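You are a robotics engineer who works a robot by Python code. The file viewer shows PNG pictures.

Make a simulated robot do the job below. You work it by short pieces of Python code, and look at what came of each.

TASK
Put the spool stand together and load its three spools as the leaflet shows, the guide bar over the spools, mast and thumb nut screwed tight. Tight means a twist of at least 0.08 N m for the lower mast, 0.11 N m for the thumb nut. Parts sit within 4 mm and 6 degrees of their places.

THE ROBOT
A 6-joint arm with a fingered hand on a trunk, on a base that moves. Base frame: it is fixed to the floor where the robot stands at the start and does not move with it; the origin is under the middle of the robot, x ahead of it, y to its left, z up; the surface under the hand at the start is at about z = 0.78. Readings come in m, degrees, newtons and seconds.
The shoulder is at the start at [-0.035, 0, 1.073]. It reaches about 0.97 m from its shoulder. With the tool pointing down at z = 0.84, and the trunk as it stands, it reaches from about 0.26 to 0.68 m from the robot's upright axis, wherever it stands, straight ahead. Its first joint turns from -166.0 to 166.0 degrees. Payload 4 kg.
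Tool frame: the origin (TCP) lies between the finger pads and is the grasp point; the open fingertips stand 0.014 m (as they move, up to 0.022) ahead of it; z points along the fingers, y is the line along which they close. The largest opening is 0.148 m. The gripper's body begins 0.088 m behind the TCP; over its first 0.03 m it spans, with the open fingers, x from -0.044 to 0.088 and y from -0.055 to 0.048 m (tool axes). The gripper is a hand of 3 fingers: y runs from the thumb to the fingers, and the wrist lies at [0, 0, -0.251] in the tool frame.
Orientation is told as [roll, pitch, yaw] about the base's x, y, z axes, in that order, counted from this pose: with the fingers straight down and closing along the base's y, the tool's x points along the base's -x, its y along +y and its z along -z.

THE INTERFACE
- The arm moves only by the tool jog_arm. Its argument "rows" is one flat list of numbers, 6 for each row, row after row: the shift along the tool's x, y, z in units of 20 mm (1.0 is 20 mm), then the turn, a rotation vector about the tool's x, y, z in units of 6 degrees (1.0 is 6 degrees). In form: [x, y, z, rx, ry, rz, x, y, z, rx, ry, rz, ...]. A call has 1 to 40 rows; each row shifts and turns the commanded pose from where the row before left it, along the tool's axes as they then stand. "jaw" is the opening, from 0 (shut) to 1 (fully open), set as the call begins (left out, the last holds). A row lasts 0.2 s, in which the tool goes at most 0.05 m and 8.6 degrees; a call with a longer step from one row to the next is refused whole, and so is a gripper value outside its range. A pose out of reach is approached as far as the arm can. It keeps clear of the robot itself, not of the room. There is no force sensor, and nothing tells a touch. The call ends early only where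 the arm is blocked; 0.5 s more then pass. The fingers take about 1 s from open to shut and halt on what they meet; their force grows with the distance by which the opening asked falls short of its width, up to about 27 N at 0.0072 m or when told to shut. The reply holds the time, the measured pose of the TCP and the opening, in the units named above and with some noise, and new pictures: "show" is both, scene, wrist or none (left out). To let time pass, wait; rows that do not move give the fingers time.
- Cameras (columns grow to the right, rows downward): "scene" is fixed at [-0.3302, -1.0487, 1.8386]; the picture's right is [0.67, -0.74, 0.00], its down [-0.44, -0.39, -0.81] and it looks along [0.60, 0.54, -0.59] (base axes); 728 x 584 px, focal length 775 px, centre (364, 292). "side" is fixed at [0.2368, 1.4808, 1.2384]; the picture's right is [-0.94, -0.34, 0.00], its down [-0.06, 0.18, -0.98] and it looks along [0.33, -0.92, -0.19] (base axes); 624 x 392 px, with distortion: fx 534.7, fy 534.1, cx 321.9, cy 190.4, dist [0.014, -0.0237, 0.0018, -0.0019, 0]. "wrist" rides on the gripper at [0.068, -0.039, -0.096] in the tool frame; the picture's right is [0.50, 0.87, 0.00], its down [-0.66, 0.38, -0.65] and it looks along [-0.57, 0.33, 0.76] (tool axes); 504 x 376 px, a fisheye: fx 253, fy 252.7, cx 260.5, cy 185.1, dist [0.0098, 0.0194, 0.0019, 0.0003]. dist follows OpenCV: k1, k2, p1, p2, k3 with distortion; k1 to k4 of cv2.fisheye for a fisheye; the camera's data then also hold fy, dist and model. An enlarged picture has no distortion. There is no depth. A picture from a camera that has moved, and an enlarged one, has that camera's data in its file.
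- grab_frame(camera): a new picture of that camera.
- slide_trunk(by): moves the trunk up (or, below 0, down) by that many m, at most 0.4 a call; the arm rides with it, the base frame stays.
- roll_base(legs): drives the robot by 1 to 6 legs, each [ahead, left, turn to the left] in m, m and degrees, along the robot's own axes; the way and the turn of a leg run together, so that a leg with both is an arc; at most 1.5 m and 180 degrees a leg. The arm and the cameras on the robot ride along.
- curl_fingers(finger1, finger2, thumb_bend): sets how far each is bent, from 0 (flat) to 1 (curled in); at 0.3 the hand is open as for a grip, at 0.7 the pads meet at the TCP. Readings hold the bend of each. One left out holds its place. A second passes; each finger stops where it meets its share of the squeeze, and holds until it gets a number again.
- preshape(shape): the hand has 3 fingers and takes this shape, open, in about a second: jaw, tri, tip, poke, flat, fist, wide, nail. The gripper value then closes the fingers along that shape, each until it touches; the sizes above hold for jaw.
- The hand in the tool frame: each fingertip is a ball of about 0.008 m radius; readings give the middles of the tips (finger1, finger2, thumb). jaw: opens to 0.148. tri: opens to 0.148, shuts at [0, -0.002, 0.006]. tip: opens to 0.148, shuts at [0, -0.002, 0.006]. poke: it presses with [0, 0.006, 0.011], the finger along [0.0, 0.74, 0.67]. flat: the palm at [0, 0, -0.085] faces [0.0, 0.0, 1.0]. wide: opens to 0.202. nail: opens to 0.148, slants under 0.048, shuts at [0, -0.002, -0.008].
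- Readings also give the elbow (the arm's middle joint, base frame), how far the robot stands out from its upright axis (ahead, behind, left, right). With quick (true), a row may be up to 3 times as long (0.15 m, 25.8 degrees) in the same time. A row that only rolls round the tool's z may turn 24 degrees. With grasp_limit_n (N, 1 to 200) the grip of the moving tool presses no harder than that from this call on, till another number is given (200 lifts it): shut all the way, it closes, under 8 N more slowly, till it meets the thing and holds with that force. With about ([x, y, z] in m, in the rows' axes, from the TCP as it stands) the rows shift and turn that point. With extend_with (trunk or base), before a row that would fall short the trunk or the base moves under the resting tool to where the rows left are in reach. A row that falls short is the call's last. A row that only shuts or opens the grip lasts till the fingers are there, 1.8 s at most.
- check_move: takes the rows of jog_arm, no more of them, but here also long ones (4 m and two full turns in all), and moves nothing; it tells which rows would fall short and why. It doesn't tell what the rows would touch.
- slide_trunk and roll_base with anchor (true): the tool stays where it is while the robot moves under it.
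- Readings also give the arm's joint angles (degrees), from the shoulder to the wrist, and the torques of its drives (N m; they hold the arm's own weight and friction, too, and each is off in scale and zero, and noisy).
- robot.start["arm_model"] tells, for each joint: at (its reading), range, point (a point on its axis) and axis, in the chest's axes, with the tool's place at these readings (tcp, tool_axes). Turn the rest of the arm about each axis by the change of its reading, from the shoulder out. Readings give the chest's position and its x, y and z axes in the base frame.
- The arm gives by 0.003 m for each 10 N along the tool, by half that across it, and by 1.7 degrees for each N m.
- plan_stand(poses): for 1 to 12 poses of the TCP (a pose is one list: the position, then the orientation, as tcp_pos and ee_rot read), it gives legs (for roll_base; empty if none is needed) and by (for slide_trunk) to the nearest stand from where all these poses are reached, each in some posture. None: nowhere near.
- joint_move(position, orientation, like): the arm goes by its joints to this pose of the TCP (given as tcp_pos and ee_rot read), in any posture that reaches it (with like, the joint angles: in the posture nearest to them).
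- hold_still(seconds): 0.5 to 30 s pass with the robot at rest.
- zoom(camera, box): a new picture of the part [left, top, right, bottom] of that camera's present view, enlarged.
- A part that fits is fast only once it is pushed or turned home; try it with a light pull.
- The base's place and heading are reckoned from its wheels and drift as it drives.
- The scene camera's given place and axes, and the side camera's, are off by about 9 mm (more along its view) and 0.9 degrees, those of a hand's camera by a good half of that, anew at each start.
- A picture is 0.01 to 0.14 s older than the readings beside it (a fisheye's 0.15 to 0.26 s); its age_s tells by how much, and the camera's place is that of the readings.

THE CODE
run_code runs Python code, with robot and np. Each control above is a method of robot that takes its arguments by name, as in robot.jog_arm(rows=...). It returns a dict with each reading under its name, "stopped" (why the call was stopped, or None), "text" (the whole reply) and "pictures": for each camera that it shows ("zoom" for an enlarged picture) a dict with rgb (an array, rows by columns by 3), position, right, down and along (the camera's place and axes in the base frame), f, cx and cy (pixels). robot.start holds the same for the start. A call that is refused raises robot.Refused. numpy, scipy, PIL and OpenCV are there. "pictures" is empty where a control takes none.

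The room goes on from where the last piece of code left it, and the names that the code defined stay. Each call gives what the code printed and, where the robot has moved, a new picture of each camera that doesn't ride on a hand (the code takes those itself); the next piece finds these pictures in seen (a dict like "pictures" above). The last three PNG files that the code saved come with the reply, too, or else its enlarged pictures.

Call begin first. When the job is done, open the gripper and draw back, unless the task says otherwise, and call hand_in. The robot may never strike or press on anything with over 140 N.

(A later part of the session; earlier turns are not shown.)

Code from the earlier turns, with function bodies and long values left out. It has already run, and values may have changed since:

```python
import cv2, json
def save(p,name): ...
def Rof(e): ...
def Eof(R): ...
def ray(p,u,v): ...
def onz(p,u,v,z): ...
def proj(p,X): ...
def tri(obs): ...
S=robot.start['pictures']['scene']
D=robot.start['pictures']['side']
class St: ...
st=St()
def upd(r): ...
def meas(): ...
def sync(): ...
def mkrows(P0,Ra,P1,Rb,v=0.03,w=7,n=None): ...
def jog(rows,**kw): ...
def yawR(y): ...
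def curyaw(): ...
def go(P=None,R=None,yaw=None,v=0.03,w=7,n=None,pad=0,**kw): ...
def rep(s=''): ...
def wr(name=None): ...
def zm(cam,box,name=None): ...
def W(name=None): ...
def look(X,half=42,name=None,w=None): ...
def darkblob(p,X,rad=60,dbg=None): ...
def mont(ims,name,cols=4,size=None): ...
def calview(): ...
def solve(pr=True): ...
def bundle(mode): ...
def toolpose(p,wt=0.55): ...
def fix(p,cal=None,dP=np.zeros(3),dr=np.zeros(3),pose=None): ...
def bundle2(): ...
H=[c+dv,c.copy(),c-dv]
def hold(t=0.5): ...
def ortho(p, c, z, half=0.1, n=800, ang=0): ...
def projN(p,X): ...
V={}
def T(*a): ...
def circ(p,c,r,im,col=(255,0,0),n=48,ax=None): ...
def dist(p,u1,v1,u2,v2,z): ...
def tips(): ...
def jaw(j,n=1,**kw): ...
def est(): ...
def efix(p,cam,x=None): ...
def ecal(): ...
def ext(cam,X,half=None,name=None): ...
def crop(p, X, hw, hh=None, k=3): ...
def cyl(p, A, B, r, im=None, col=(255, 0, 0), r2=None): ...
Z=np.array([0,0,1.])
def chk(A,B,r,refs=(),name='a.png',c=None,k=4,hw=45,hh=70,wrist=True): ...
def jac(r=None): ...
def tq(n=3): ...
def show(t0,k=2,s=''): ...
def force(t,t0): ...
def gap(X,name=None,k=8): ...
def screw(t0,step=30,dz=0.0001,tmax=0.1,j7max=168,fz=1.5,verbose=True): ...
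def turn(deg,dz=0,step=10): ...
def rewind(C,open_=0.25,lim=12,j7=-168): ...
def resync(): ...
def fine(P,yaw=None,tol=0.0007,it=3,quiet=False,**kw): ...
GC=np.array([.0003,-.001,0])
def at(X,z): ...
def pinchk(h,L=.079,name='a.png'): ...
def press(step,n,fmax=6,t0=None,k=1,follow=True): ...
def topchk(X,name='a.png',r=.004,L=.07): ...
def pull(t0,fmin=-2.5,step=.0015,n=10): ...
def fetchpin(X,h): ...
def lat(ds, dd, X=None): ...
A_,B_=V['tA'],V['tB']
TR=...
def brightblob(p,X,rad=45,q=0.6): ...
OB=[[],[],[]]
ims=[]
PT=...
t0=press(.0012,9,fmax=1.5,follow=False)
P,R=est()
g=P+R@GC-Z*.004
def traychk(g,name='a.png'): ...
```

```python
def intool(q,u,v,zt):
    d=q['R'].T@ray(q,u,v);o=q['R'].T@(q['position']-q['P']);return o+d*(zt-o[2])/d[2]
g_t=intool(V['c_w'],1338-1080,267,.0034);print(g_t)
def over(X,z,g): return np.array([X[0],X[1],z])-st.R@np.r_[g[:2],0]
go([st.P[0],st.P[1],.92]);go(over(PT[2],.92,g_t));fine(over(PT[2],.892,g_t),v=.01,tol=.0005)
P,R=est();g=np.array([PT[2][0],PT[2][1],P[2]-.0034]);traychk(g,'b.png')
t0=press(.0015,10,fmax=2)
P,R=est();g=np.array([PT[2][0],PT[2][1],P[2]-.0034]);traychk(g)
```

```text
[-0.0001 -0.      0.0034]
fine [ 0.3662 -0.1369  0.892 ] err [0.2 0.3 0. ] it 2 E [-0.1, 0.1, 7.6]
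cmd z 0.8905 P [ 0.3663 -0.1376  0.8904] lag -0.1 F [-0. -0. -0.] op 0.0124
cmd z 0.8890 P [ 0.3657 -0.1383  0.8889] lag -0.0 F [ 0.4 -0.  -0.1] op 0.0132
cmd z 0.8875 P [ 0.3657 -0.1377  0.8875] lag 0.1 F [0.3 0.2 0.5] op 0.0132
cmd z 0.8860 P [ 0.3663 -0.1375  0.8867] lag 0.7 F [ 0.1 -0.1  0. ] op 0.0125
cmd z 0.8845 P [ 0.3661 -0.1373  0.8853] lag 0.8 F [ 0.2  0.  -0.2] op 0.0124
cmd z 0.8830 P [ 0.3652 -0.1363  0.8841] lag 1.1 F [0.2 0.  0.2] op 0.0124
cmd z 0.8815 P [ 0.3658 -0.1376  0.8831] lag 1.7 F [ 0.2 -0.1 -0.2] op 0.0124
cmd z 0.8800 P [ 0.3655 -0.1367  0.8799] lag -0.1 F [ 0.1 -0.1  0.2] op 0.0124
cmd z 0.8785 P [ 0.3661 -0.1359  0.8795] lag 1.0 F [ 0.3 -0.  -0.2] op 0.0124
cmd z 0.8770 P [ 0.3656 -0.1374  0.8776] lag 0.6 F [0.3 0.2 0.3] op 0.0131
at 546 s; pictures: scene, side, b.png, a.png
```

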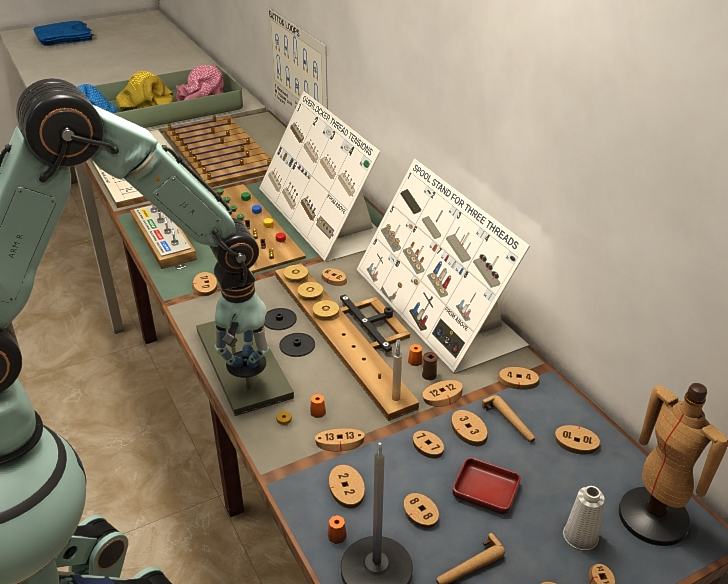

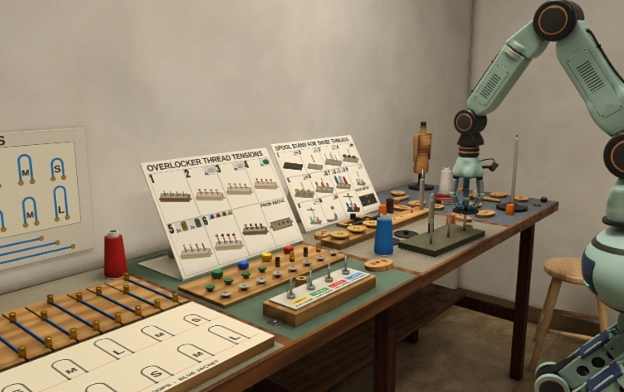

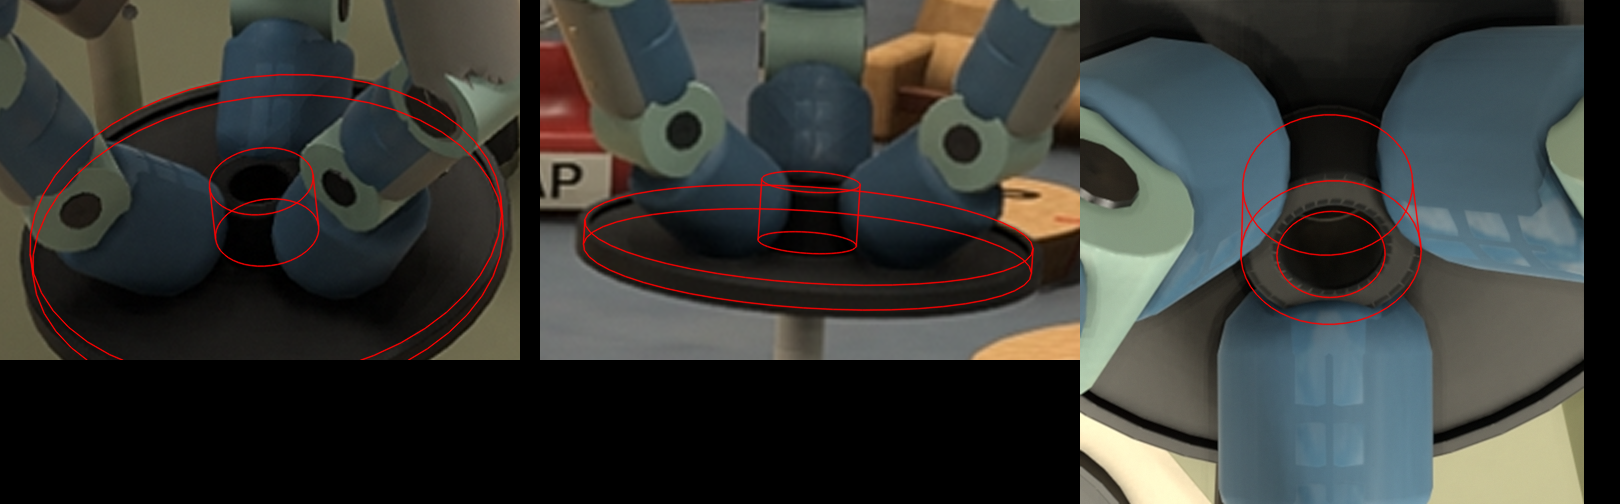

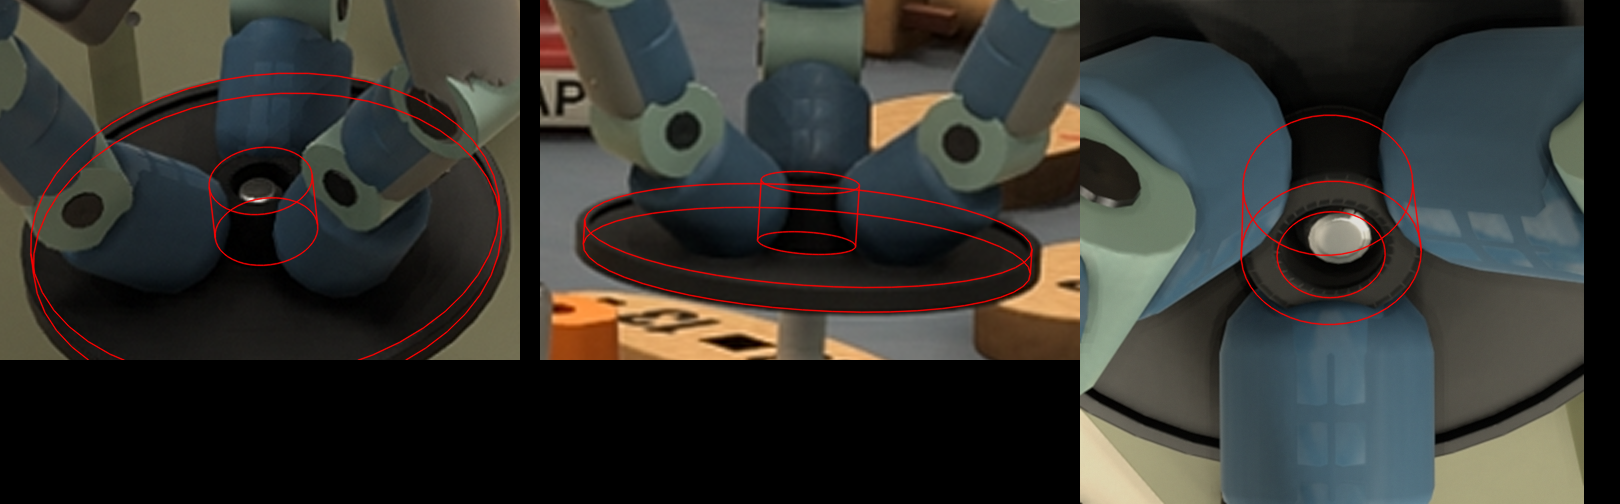

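```python
def slide(t0,zend,step=.007,fmax=2.5):
    # go down in steps to near zend, then creep to contact; baseline follows the pose
    tp=tq(1)
    while st.P[2]>zend-.004:
        s_=step if st.P[2]-step>zend+.003 else .0015
        go(st.P-Z*s_);t=tq(1);F=force(t,t0);dF=force(t,tp);P=est()[0]
        print('z %.4f'%P[2],'F',np.round(F,1),'dF',np.round(dF,1),st.r['opening'])
        if dF[2]>1.6 or F[2]>fmax+3: break
        tp=t
        if np.hypot(F[0],F[1])>1.0: go(st.P+np.clip(np.r_[F[:2]/5,0],-.6,.6)*1e-3)
slide(t0,.8175)
go(st.P+Z*.001);jaw(.17,3);resync()
p=ext('side',st.P+Z*.08,half=52,name='b.png');V['hand']=p
go(st.P+Z*.075,v=.015);hold()
traychk(np.array([H[2][0],H[2][1],.8135]))
```

```text
z 0.8703 F [ 0.6  0.2 -0.8] dF [ 0.3  0.3 -0.5] 0.0131
z 0.8640 F [ 1.  -0.2 -0.7] dF [ 0.4 -0.4  0.1] 0.0131
z 0.8569 F [ 0.7 -0.2 -0.6] dF [-0.4  0.1  0.1] 0.0127
z 0.8492 F [ 1.   0.1 -1. ] dF [ 0.3  0.2 -0.4] 0.0127
z 0.8422 F [ 0.9 -0.1 -1.3] dF [-0.2 -0.1 -0.2] 0.0127
z 0.8348 F [ 1.1 -0.2 -1.3] dF [ 0.2 -0.1  0.1] 0.0127
z 0.8277 F [ 1.2 -0.3 -1.7] dF [ 0.1 -0.1 -0.3] 0.0127
z 0.8208 F [ 1.3 -0.2 -1.7] dF [0.1 0.1 0.1] 0.0124
z 0.8195 F [ 1.2 -0.1 -1.6] dF [-0.1  0.1  0.1] 0.0124
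z 0.8177 F [ 1.2 -0.2 -2. ] dF [ 0.  -0.1 -0.3] 0.0124
z 0.8173 F [ 1.1 -0.1  1.6] dF [-0.1  0.1  3.7] 0.0129
at 565 s; pictures: scene, side, b.png, a.png
```

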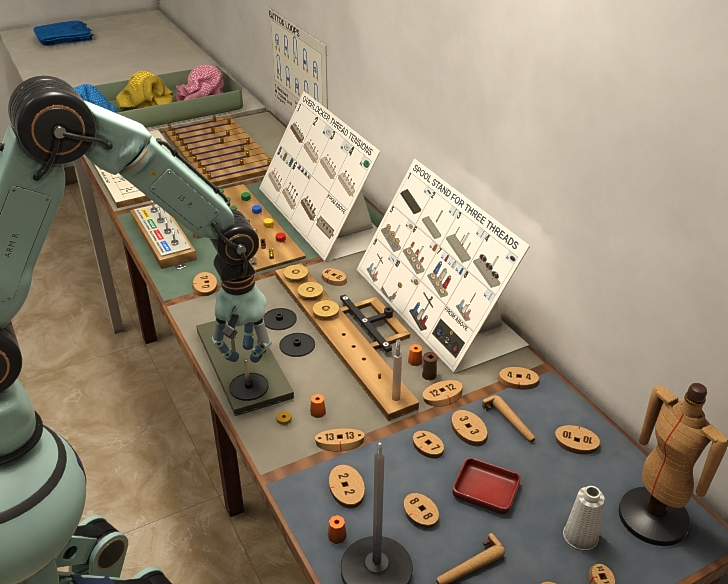

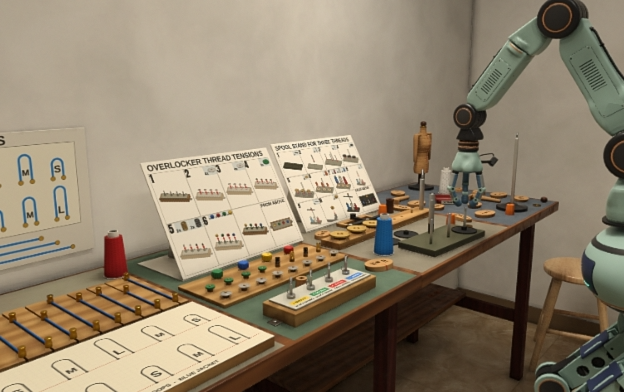

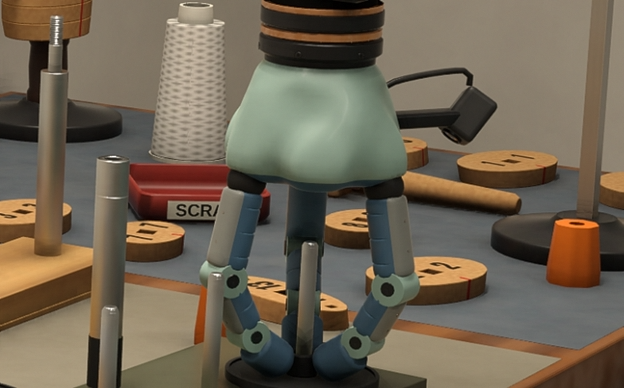

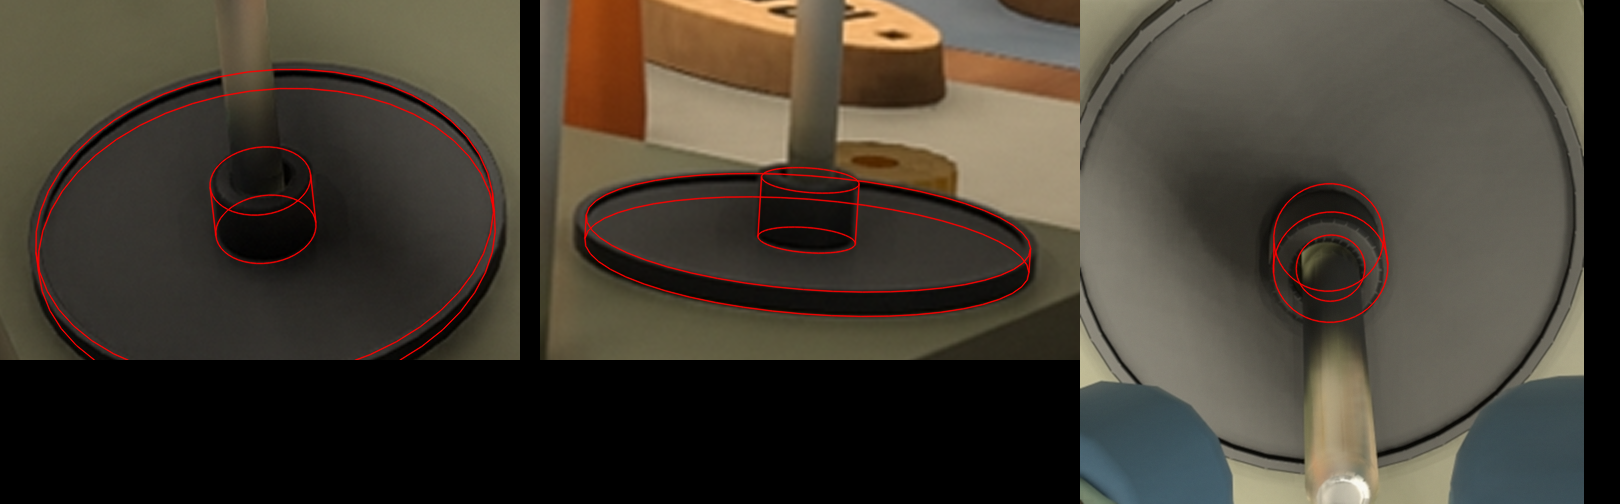

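```python
def picktray(X,yaw):
    go([st.P[0],st.P[1],.96]);go([X[0],X[1],.96],yaw=yaw,jaw=.19);go([X[0],X[1],.85]);fine([X[0],X[1],.815],quiet=True);fine([X[0],X[1],.801],v=.008)
    t0=press(.001,7,fmax=1.0,follow=False)
    go(st.P+Z*.001);jaw(0.13,2);jaw(0,4,grasp_limit_n=7);print(st.r['opening'],tips().tolist())
    go(st.P+Z*.016,v=.004);resync();go([st.P[0],st.P[1],.955],v=.02)
def hovertray(k,yaw,g=np.array([0,-.0003,0])):
    go([PT[k][0],PT[k][1],.955],yaw=yaw);go(over(PT[k],.91,g));fine(over(PT[k],.892,g),v=.01,tol=.0005)
    P,R=est();traychk(np.array([PT[k][0],PT[k][1],P[2]-.0034]))
picktray(TR[0],45);hovertray(0,8)
```

```text
fine [ 0.5707 -0.0055  0.801 ] err [ 0.3  0.5 -0.2] it 1 E [-0.2, 0.2, 44.3]
cmd z 0.8002 P [ 0.5705 -0.0065  0.8004] lag 0.2 F [-0. -0. -0.] op 0.0275
cmd z 0.7992 P [ 0.5704 -0.0064  0.8   ] lag 0.8 F [ 0.  -0.1 -0.2] op 0.0275
cmd z 0.7982 P [ 0.5693 -0.0068  0.7991] lag 0.8 F [ 0.1  0.1 -0.3] op 0.0275
cmd z 0.7972 P [ 0.5707 -0.0065  0.7975] lag 0.3 F [-0.1 -0.2  0.7] op 0.0276
cmd z 0.7962 P [ 0.5707 -0.0065  0.7974] lag 1.2 F [ 0.1 -0.   0.6] op 0.0281
cmd z 0.7952 P [ 0.5708 -0.0066  0.7972] lag 1.9 F [ 0.  -0.2  3.8] op 0.0285
0.0212 [[0.0112, 0.0065, 0.0041], [-0.0119, 0.0077, 0.0037], [0.0, -0.0158, 0.0038]]
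fine [0.4412 0.0317 0.892 ] err [ 0.2  0.3 -0.2] it 2 E [-0.1, 0.5, 7.7]
at 593 s; pictures: scene, side, a.png
```

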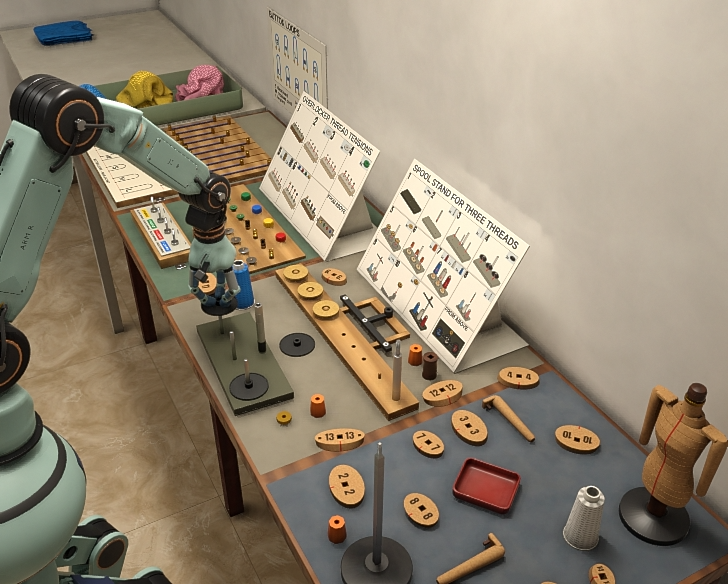

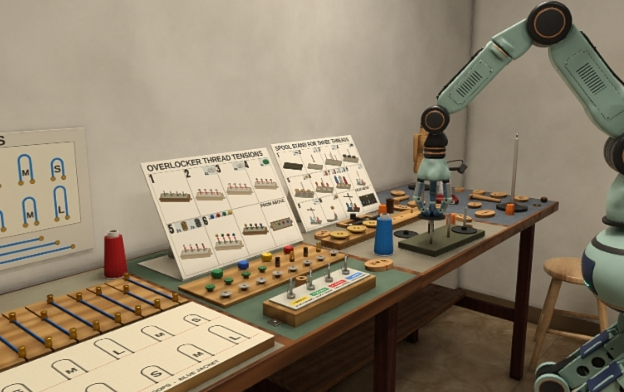

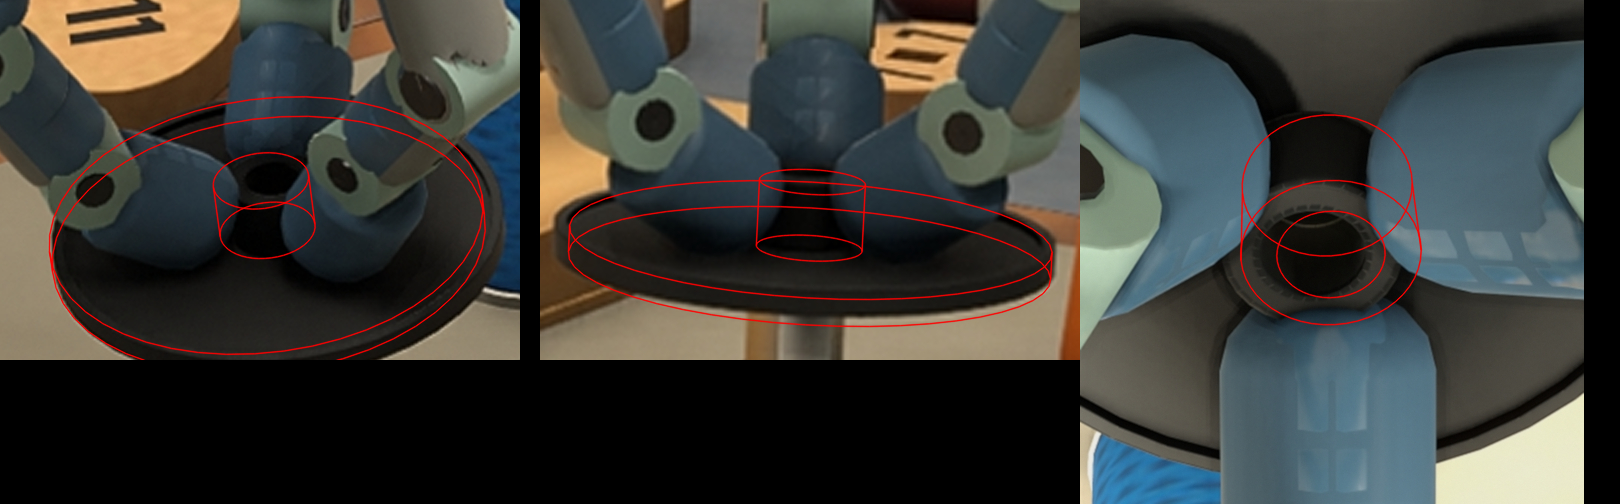

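```python
g_t=intool(V['c_w'],1313-1080,258,.002);print(g_t, lat(11,-6,PT[0]))
def puttray(k,g,ztop=.891,zend=.8175):
    fine(over(PT[k],ztop,g),v=.01,tol=.0005)
    t0=press(.002,8,fmax=2)
    if est()[0][2]>ztop-.0135: raise RuntimeError('not on the pin')
    slide(t0,zend-.001)
    go(st.P+Z*.001);jaw(.17,3);resync();go(st.P+Z*.075,v=.015);hold()
puttray(0,g_t)
traychk(np.array([H[0][0],H[0][1],.8135]),'b.png')
picktray(TR[1],60);hovertray(1,6)
```

```text
offset mm [ 1.1333 -1.5629]
[-0.0005 -0.0015  0.002 ] [ 0.0011 -0.0016  0.    ]
fine [0.4405 0.0329 0.891 ] err [-0.5  0.4 -0.1] it 2 E [0.0, 0.4, 7.6]
cmd z 0.8891 P [0.4412 0.0323 0.8895] lag 0.5 F [-0. -0. -0.] op 0.0217
cmd z 0.8871 P [0.4409 0.033  0.8871] lag 0.1 F [-0.2 -0.   0.2] op 0.0217
cmd z 0.8851 P [0.4427 0.0346 0.8854] lag 0.3 F [ 0.1 -0.1 -0.2] op 0.0196
cmd z 0.8831 P [0.4416 0.0342 0.8828] lag -0.2 F [ 0.  -0.1 -0.4] op 0.0195
cmd z 0.8811 P [0.4415 0.0337 0.8805] lag -0.6 F [-0.1 -0.2  0. ] op 0.0195
cmd z 0.8791 P [0.4403 0.033  0.8798] lag 0.7 F [ 0.2  0.  -0. ] op 0.0188
cmd z 0.8771 P [0.4413 0.0325 0.8773] lag 0.3 F [ 0.2  0.  -0.2] op 0.0191
cmd z 0.8751 P [0.4413 0.0333 0.875 ] lag -0.1 F [ 0.2  0.1 -0.4] op 0.02
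z 0.8681 F [ 0.3 -0.  -0.7] dF [ 0.1  0.1 -0.6] 0.02
z 0.8608 F [ 0.4 -0.1 -0.3] dF [ 0.1 -0.   0.4] 0.0201
z 0.8538 F [ 0.4 -0.1 -0.8] dF [ 0.  -0.  -0.5] 0.0203
z 0.8471 F [ 0.6 -0.  -1.1] dF [ 0.1  0.  -0.3] 0.0194
z 0.8402 F [ 0.4 -0.1 -0.3] dF [-0.2 -0.   0.8] 0.0194
z 0.8341 F [ 0.7  0.1 -1.2] dF [ 0.4  0.2 -0.9] 0.0183
z 0.8270 F [ 0.8 -0.2 -0.9] dF [ 0.  -0.3  0.4] 0.0196
z 0.8255 F [ 0.9  0.2 -1.2] dF [ 0.1  0.4 -0.4] 0.0196
z 0.8229 F [ 0.9  0.1 -1.8] dF [ 0.  -0.1 -0.6] 0.0196
z 0.8222 F [ 1.  -0.1 -1.3] dF [ 0.  -0.2  0.5] 0.0196
z 0.8202 F [ 0.7  0.2 -1.2] dF [-0.3  0.3  0.1] 0.0187
z 0.8178 F [ 0.8 -0.  -1.3] dF [ 0.1 -0.2 -0.1] 0.0203
z 0.8171 F [0.9 0.  1. ] dF [0.  0.  2.3] 0.0201
fine [ 0.5345 -0.098   0.801 ] err [ 0.5 -0.   0.1] it 1 E [0.2, -0.1, 59.6]
cmd z 0.7999 P [ 0.5338 -0.0979  0.8009] lag 1.0 F [-0. -0. -0.] op 0.0274
cmd z 0.7989 P [ 0.5333 -0.0972  0.7993] lag 0.4 F [ 0.1  0.  -0.2] op 0.0274
cmd z 0.7979 P [ 0.5334 -0.0978  0.7994] lag 1.5 F [0. 0. 0.] op 0.0274
cmd z 0.7969 P [ 0.5334 -0.0977  0.7991] lag 2.2 F [0.1 0.3 2.1] op 0.0277
0.017 [[0.0121, 0.0071, 0.0046], [-0.0117, 0.0065, 0.0041], [0.0, -0.0156, 0.0057]]
fine [ 0.4029 -0.053   0.892 ] err [-0.2  0.3  0.5] it 1 E [-0.1, 0.4, 5.6]
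at 649 s; pictures: scene, side, b.png, a.png
```

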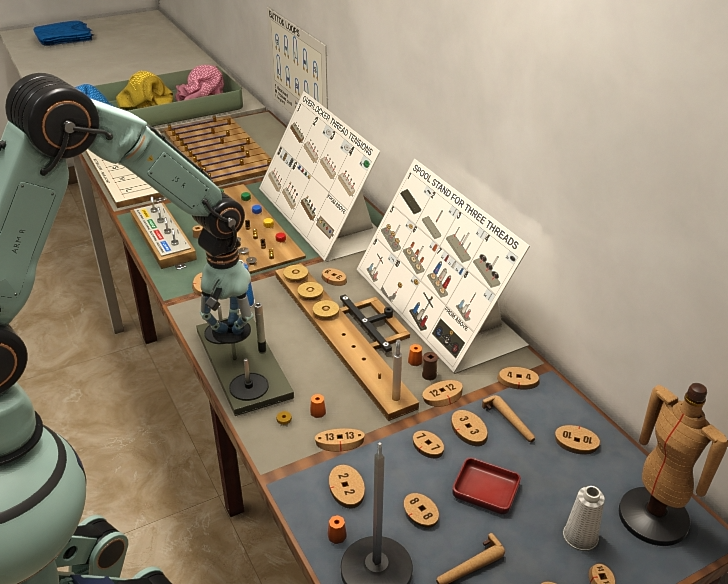

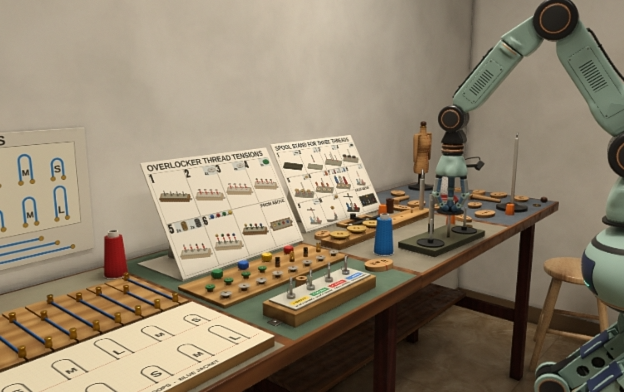

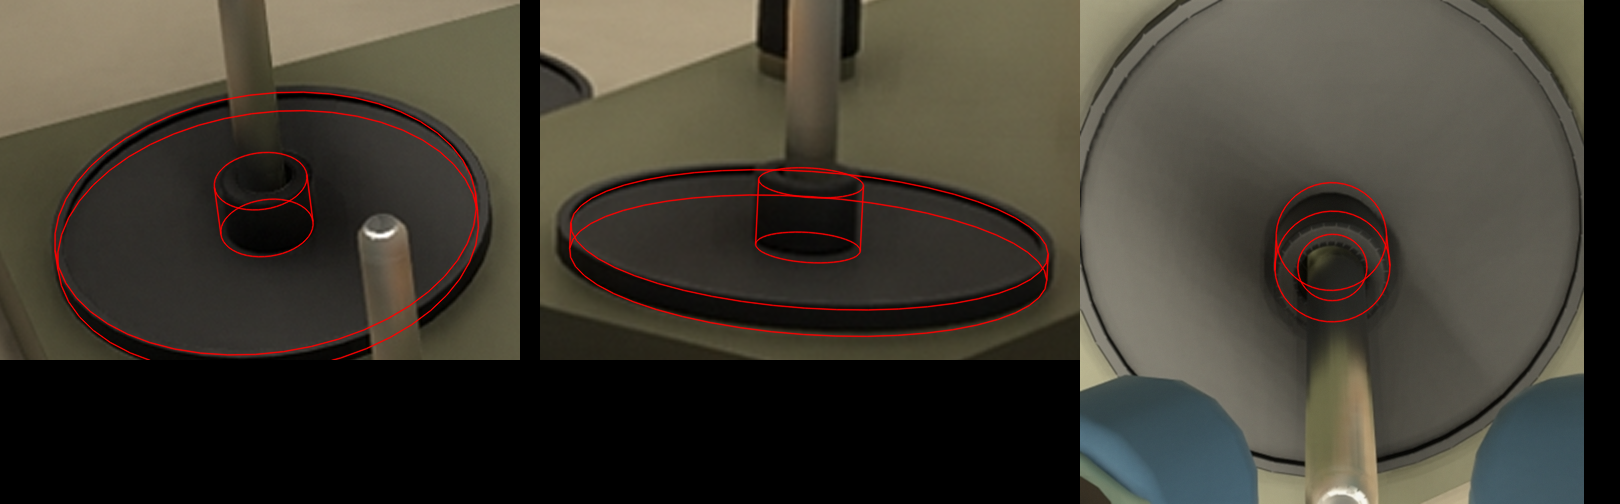

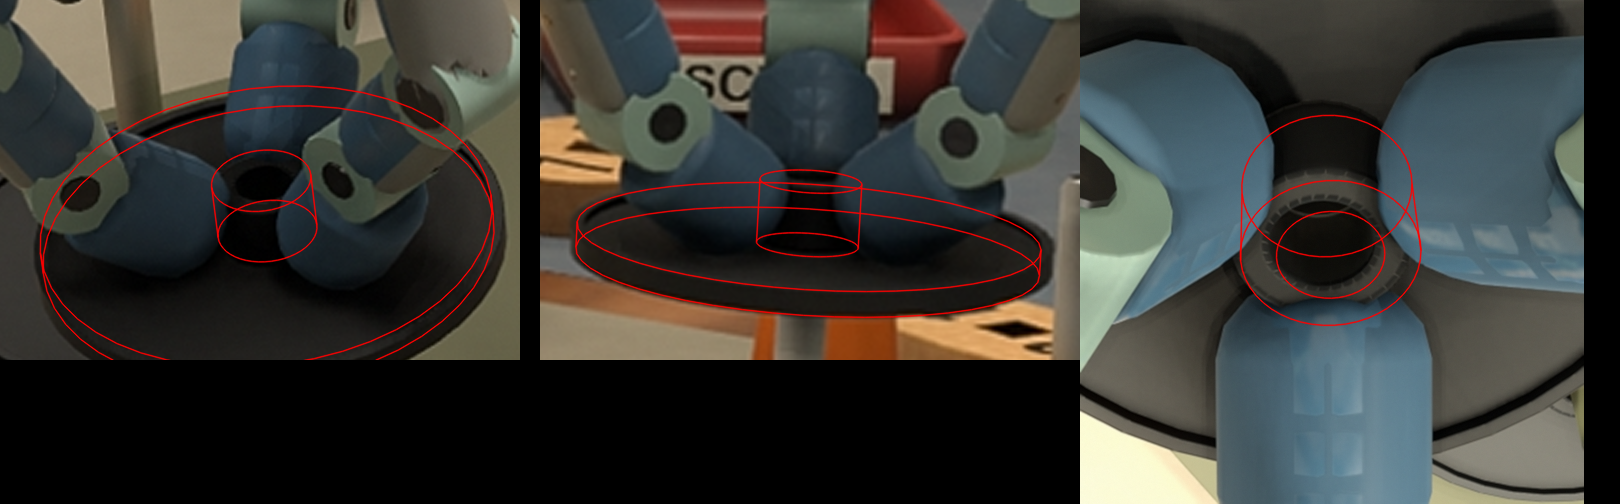

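```python
g_t=intool(V['c_w'],1325-1080,243,.0035);print(g_t)
puttray(1,g_t)
traychk(np.array([H[1][0],H[1][1],.8135]),'b.png')
go([st.P[0],st.P[1],.98]);go([.60,-.02,.98],yaw=-52,jaw=1);hold();rep()
V['f1']=W('a.png');V['f1z']=look([.67,0,.8],75,'c.png')
```

```text
[ 0.0011 -0.0008  0.0035]
fine [ 0.4039 -0.0524  0.891 ] err [-0.2 -0.4  0.5] it 1 E [-0.1, 0.5, 5.6]
cmd z 0.8885 P [ 0.4041 -0.0524  0.8885] lag -0.1 F [-0. -0. -0.] op 0.0173
cmd z 0.8865 P [ 0.4037 -0.0528  0.8869] lag 0.3 F [0.2 0.2 0. ] op 0.0168
cmd z 0.8845 P [ 0.404  -0.0539  0.8853] lag 0.7 F [ 0.3  0.2 -0.4] op 0.0168
cmd z 0.8825 P [ 0.4038 -0.0539  0.8832] lag 0.6 F [ 0.2  0.1 -0.5] op 0.0174
cmd z 0.8805 P [ 0.4032 -0.0532  0.8811] lag 0.5 F [ 0.2 -0.1 -0.3] op 0.0173
cmd z 0.8785 P [ 0.4027 -0.053   0.8787] lag 0.1 F [ 0.3  0.2 -0.2] op 0.0168
cmd z 0.8765 P [ 0.4043 -0.0531  0.876 ] lag -0.6 F [ 0.4 -0.2 -0.3] op 0.0168
cmd z 0.8745 P [ 0.4037 -0.0526  0.8746] lag 0.1 F [ 0.2 -0.  -0.3] op 0.0165
z 0.8686 F [ 0.3 -0.1 -0.8] dF [ 0.1  0.  -0.5] 0.0165
z 0.8602 F [ 0.4 -0.1 -0.5] dF [ 0.1 -0.   0.4] 0.0167
z 0.8548 F [ 0.4  0.1 -0.4] dF [0.  0.2 0.1] 0.0167
z 0.8475 F [ 0.7  0.1 -0.9] dF [ 0.2  0.  -0.5] 0.0167
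z 0.8398 F [ 0.8  0.4 -1. ] dF [ 0.1  0.3 -0. ] 0.0164
z 0.8332 F [ 0.7  0.3 -0.9] dF [-0.1 -0.1  0.2] 0.0164
z 0.8266 F [ 1.  -0.  -1.7] dF [ 0.3 -0.3 -0.8] 0.0164
z 0.8252 F [ 2.   1.3 -0.9] dF [1.  1.4 0.8] 0.0164
z 0.8236 F [ 1.6  0.3 -1.4] dF [-0.3 -1.  -0.4] 0.017
z 0.8214 F [ 1.   0.6 -1. ] dF [-0.6  0.3  0.4] 0.0173
z 0.8205 F [ 1.2  0.3 -1.4] dF [ 0.2 -0.3 -0.4] 0.0173
z 0.8182 F [ 1.2  0.4 -1.2] dF [0.  0.1 0.2] 0.0173
z 0.8170 F [ 1.1  0.7 -0.6] dF [-0.1  0.3  0.6] 0.0173
z 0.8167 F [ 0.6 -0.5  2.9] dF [-0.5 -1.2  3.5] 0.0177
 P [ 0.5991 -0.0193  0.9781] E [0.1, 0.2, -52.4] err mm [-0.9  0.7 -1.9] deg [-0.1  0.2  0.4] op 0.1481 tq [1.43, -22.12, -0.65, -5.82, -0.01, -0.05, -0.06] j [2.0, 36.3, 0.0, 63.0, 0.6, 71.1, -39.7]
at 685 s; pictures: scene, side, b.png, a.png, c.png
```

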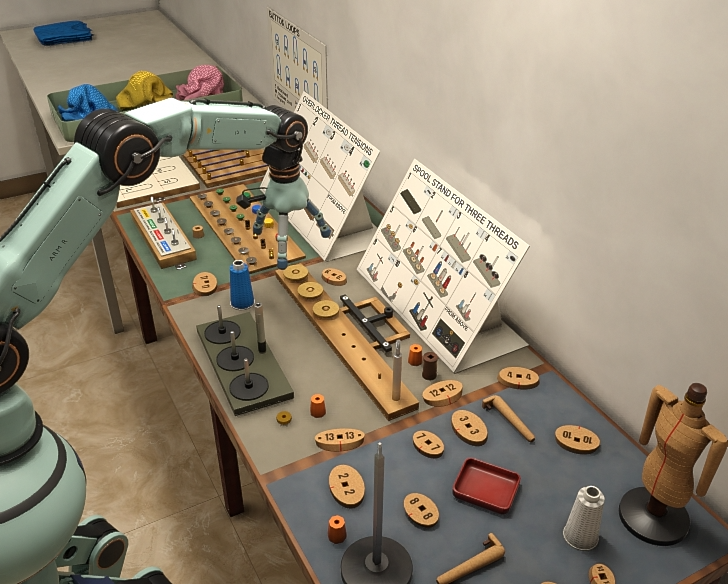

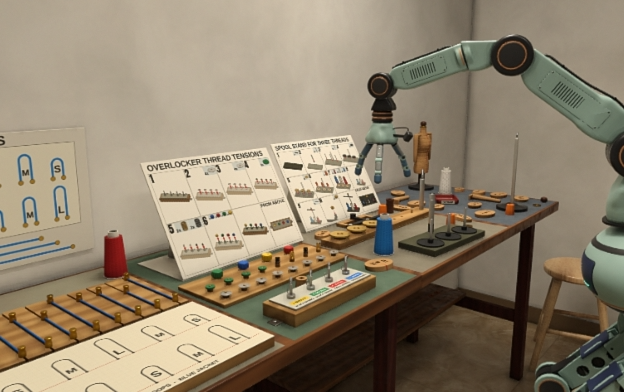

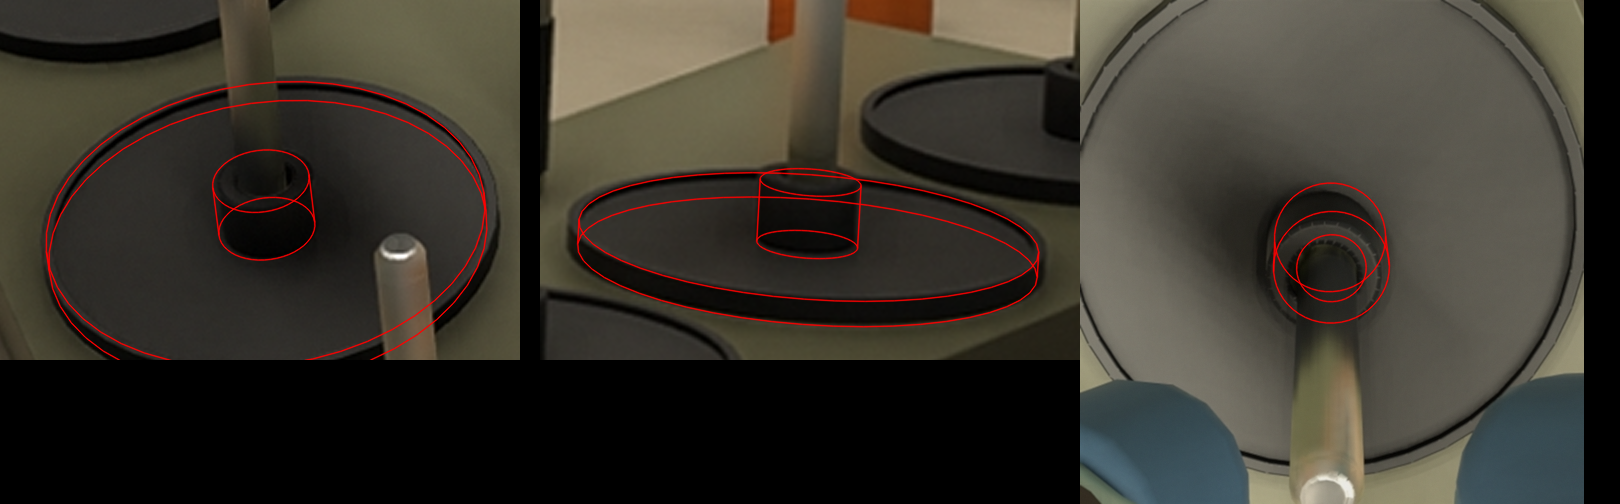

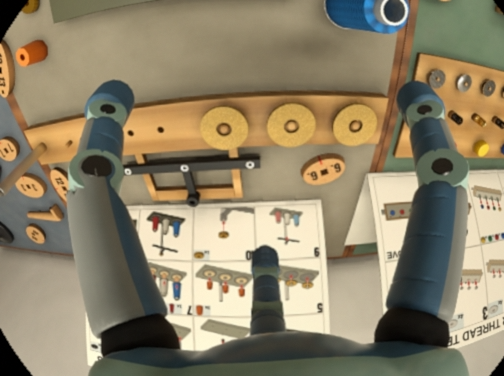

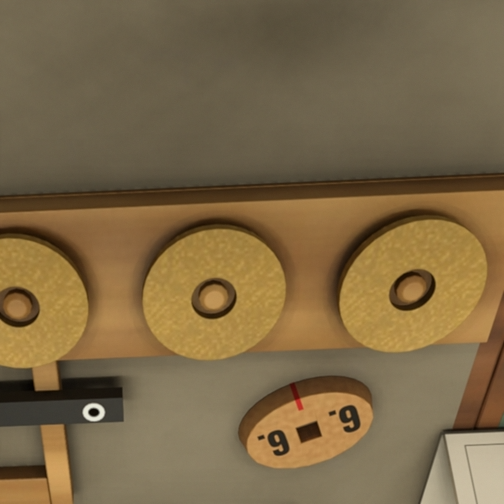

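```python
q=V['f1z'];FE=[onz(q,u,v,.808) for u,v in[(412,290),(214,298),(17,306)]];print(FE)
fa=[look(f,40) for f in FE]
go([.62,-.03,.96],yaw=-150);hold();fb=[look(f,40) for f in FE]
mont(fa+fb,'a.png',cols=3)
V['fs']=crop(ext('side',FE[0]),FE[0],110,50,k=6);save(V['fs'],'b.png')
def reach(P,yaw=None,R=None):
    R=R if R is not None else (st.R if yaw is None else yawR(yaw))
    return robot.check_move(rows=[float(x) for r_ in mkrows(st.P,st.R,np.array(P,float),R,n=4) for x in r_])['text']
for f in FE: print(reach([f[0],f[1],.815],-52));print(reach([f[0],f[1],.86],-52))
```

```text
[array([0.6978, 0.0684, 0.808 ]), array([ 0.6695, -0.0082,  0.808 ]), array([ 0.6412, -0.0849,  0.808 ])]
would fall short: row 4 (row 4: the arm is stretched; short by 0.027 m and 13.0 degrees; no clear posture reaches the last pose from here; it does with the base 0.1 m ahead and 0.0 to the left; it does with the tool turned by [-2.0, -15.0, 0.0] degrees about the base axes; with extend_with the robot looks for a place from which the rows are in reach)
fingertips at the last pose, as now bent (base frame): [[0.688, 0.148, 0.808], [0.774, 0.035, 0.808], [0.634, 0.016, 0.809]]
would fall short: row 4 (row 4: the arm is stretched; short by 0.023 m and 13.0 degrees; no clear posture reaches the last pose from here; it does with the base 0.1 m ahead and 0.0 to the left; it does with the tool turned by [18.0, -24.0, 0.0] degrees about the base axes; with extend_with the robot looks for a place from which the rows are in reach)
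fingertips at the last pose, as now bent (base frame): [[0.688, 0.148, 0.853], [0.774, 0.035, 0.853], [0.634, 0.016, 0.853]]
every row is in reach
fingertips at the last pose, as now bent (base frame): [[0.659, 0.071, 0.808], [0.746, -0.042, 0.808], [0.605, -0.06, 0.809]]
every row is in reach
fingertips at the last pose, as now bent (base frame): [[0.659, 0.071, 0.853], [0.746, -0.041, 0.853], [0.605, -0.06, 0.853]]
every row is in reach
fingertips at the last pose, as now bent (base frame): [[0.63, -0.006, 0.809], [0.717, -0.118, 0.809], [0.576, -0.137, 0.809]]
every row is in reach
fingertips at the last pose, as now bent (base frame): [[0.63, -0.005, 0.853], [0.717, -0.118, 0.853], [0.576, -0.137, 0.854]]
at 689 s; pictures: scene, side, a.png, b.png
```

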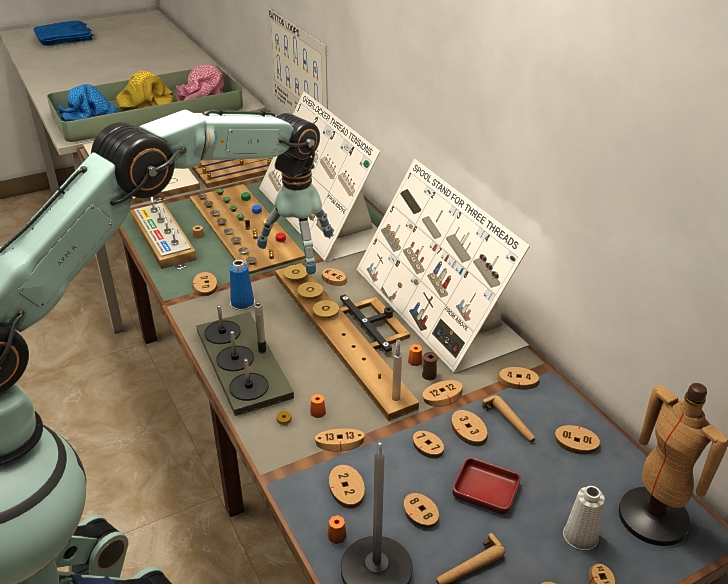

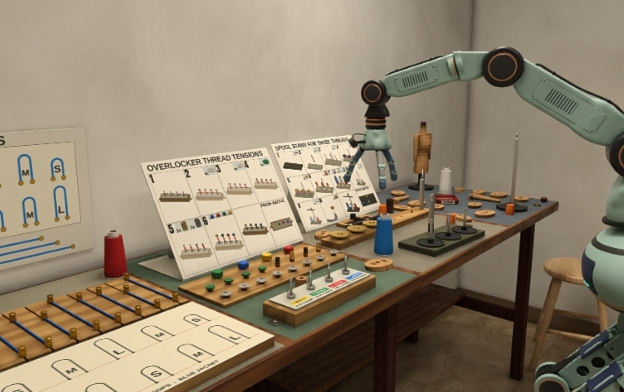

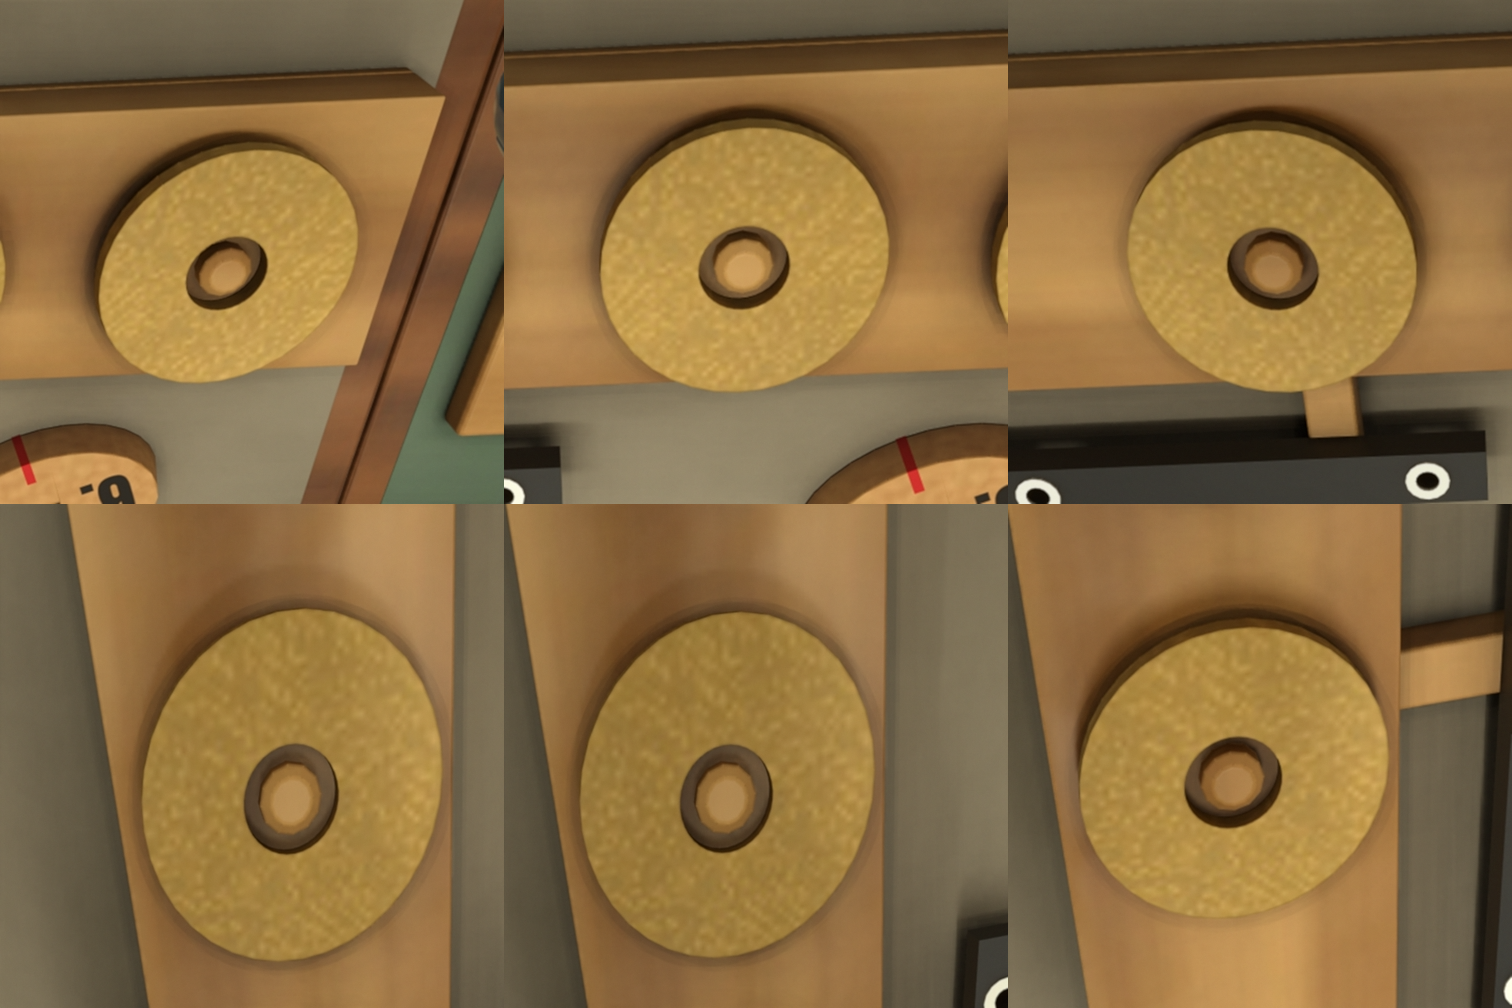

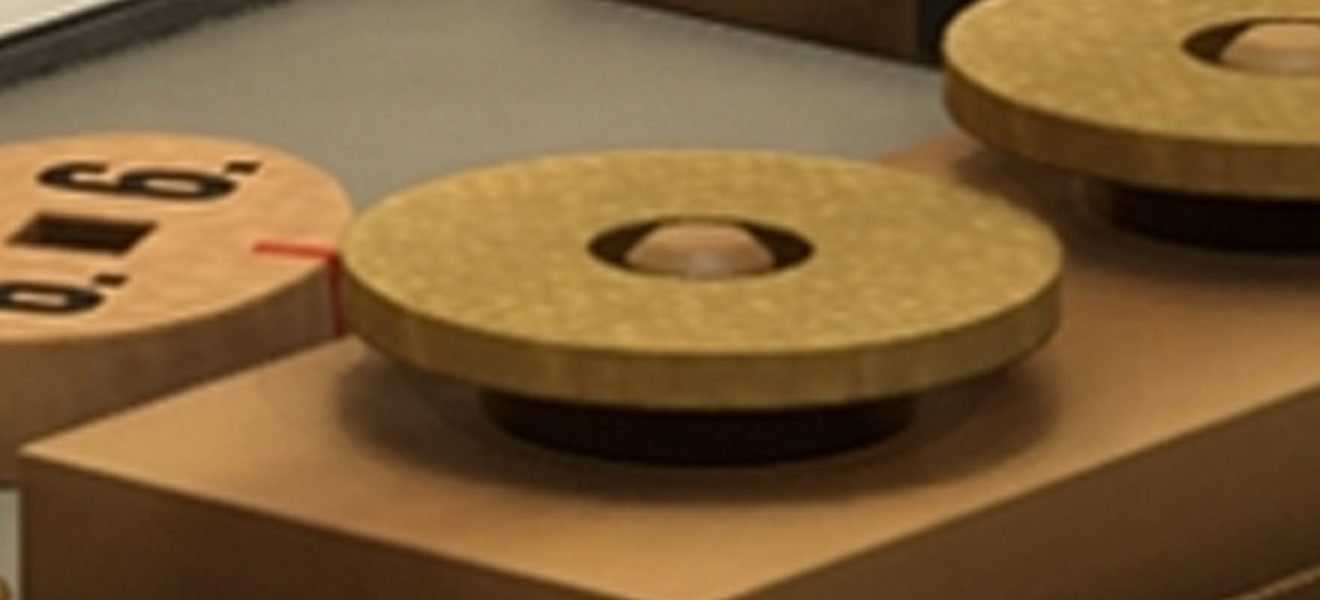

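```python
FE=[T(fa[0],226,273,fb[0],291,799-504),T(fa[1],744-504,267,fb[1],726-504,798-504),T(fa[2],1273-1008,268,fb[2],1233-1008,782-504)]
print('od',dist(fa[1],600-504,258,889-504,258,FE[1][2]),'id',dist(fa[1],699-504,267,790-504,267,FE[1][2]))
Dc=efix(D,'side');Sc=efix(S,'scene')
def ony(p,u,v,y):
    d=ray(p,u,v);return p['position']+d*(y-p['position'][1])/d[1]
print('belly',ony(Dc,583,262,0.05),'waist',ony(Dc,603,190,0.0),'leg',onz(Dc,535,385,0.15),ony(Dc,535,380,.2))
print('table edge',[onz(Sc,u,v,.78) for u,v in[(163,305),(255,478),(315,583),(113,212),(78,150)]])
print('table legs',onz(Sc,233,515,0),onz(Sc,150,341,0),onz(Sc,116,331,0))
print('stool',onz(Dc,570,268,.47),onz(Dc,570,268,.6))
zm('side',[470,190,624,392],'a.png');zm('scene',[0,330,300,584],'b.png');print(st.r['stands out'],st.r['robot x, y, heading'])
```

```text
[0.6501 0.0291 0.906 ] [[-94.2, 117.4], [-169.3, -98.2]]
[ 0.6668 -0.0078  0.8127] [[1.1, -0.9], [0.9, 1.1]]
[ 0.6393 -0.0831  0.8128] [[0.9, -0.9], [0.9, 1.0]]
od 58.25436540031156 id 18.424584202734344
belly [0.0583 0.05   0.8013] waist [0.0245 0.     0.9789] leg [ 0.1065 -0.4677  0.15  ] [0.1535 0.2    0.5403]
table edge [array([0.4322, 0.2302, 0.78  ]), array([ 0.2321, -0.3004,  0.78  ]), array([ 0.1542, -0.523 ,  0.78  ]), array([0.5974, 0.672 , 0.78  ]), array([0.7441, 1.0775, 0.78  ])]
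table legs [0.5048 0.1866 0.    ] [0.8187 1.0157 0.    ] [0.7691 1.16   0.    ]
stool [-0.0165 -0.9037  0.47  ] [ 0.0264 -0.5061  0.6   ]
[0.713, 0.302, 0.357, 0.26] [0.0017, -0.0025, -0.1]
at 689 s; pictures: a.png, b.png
```

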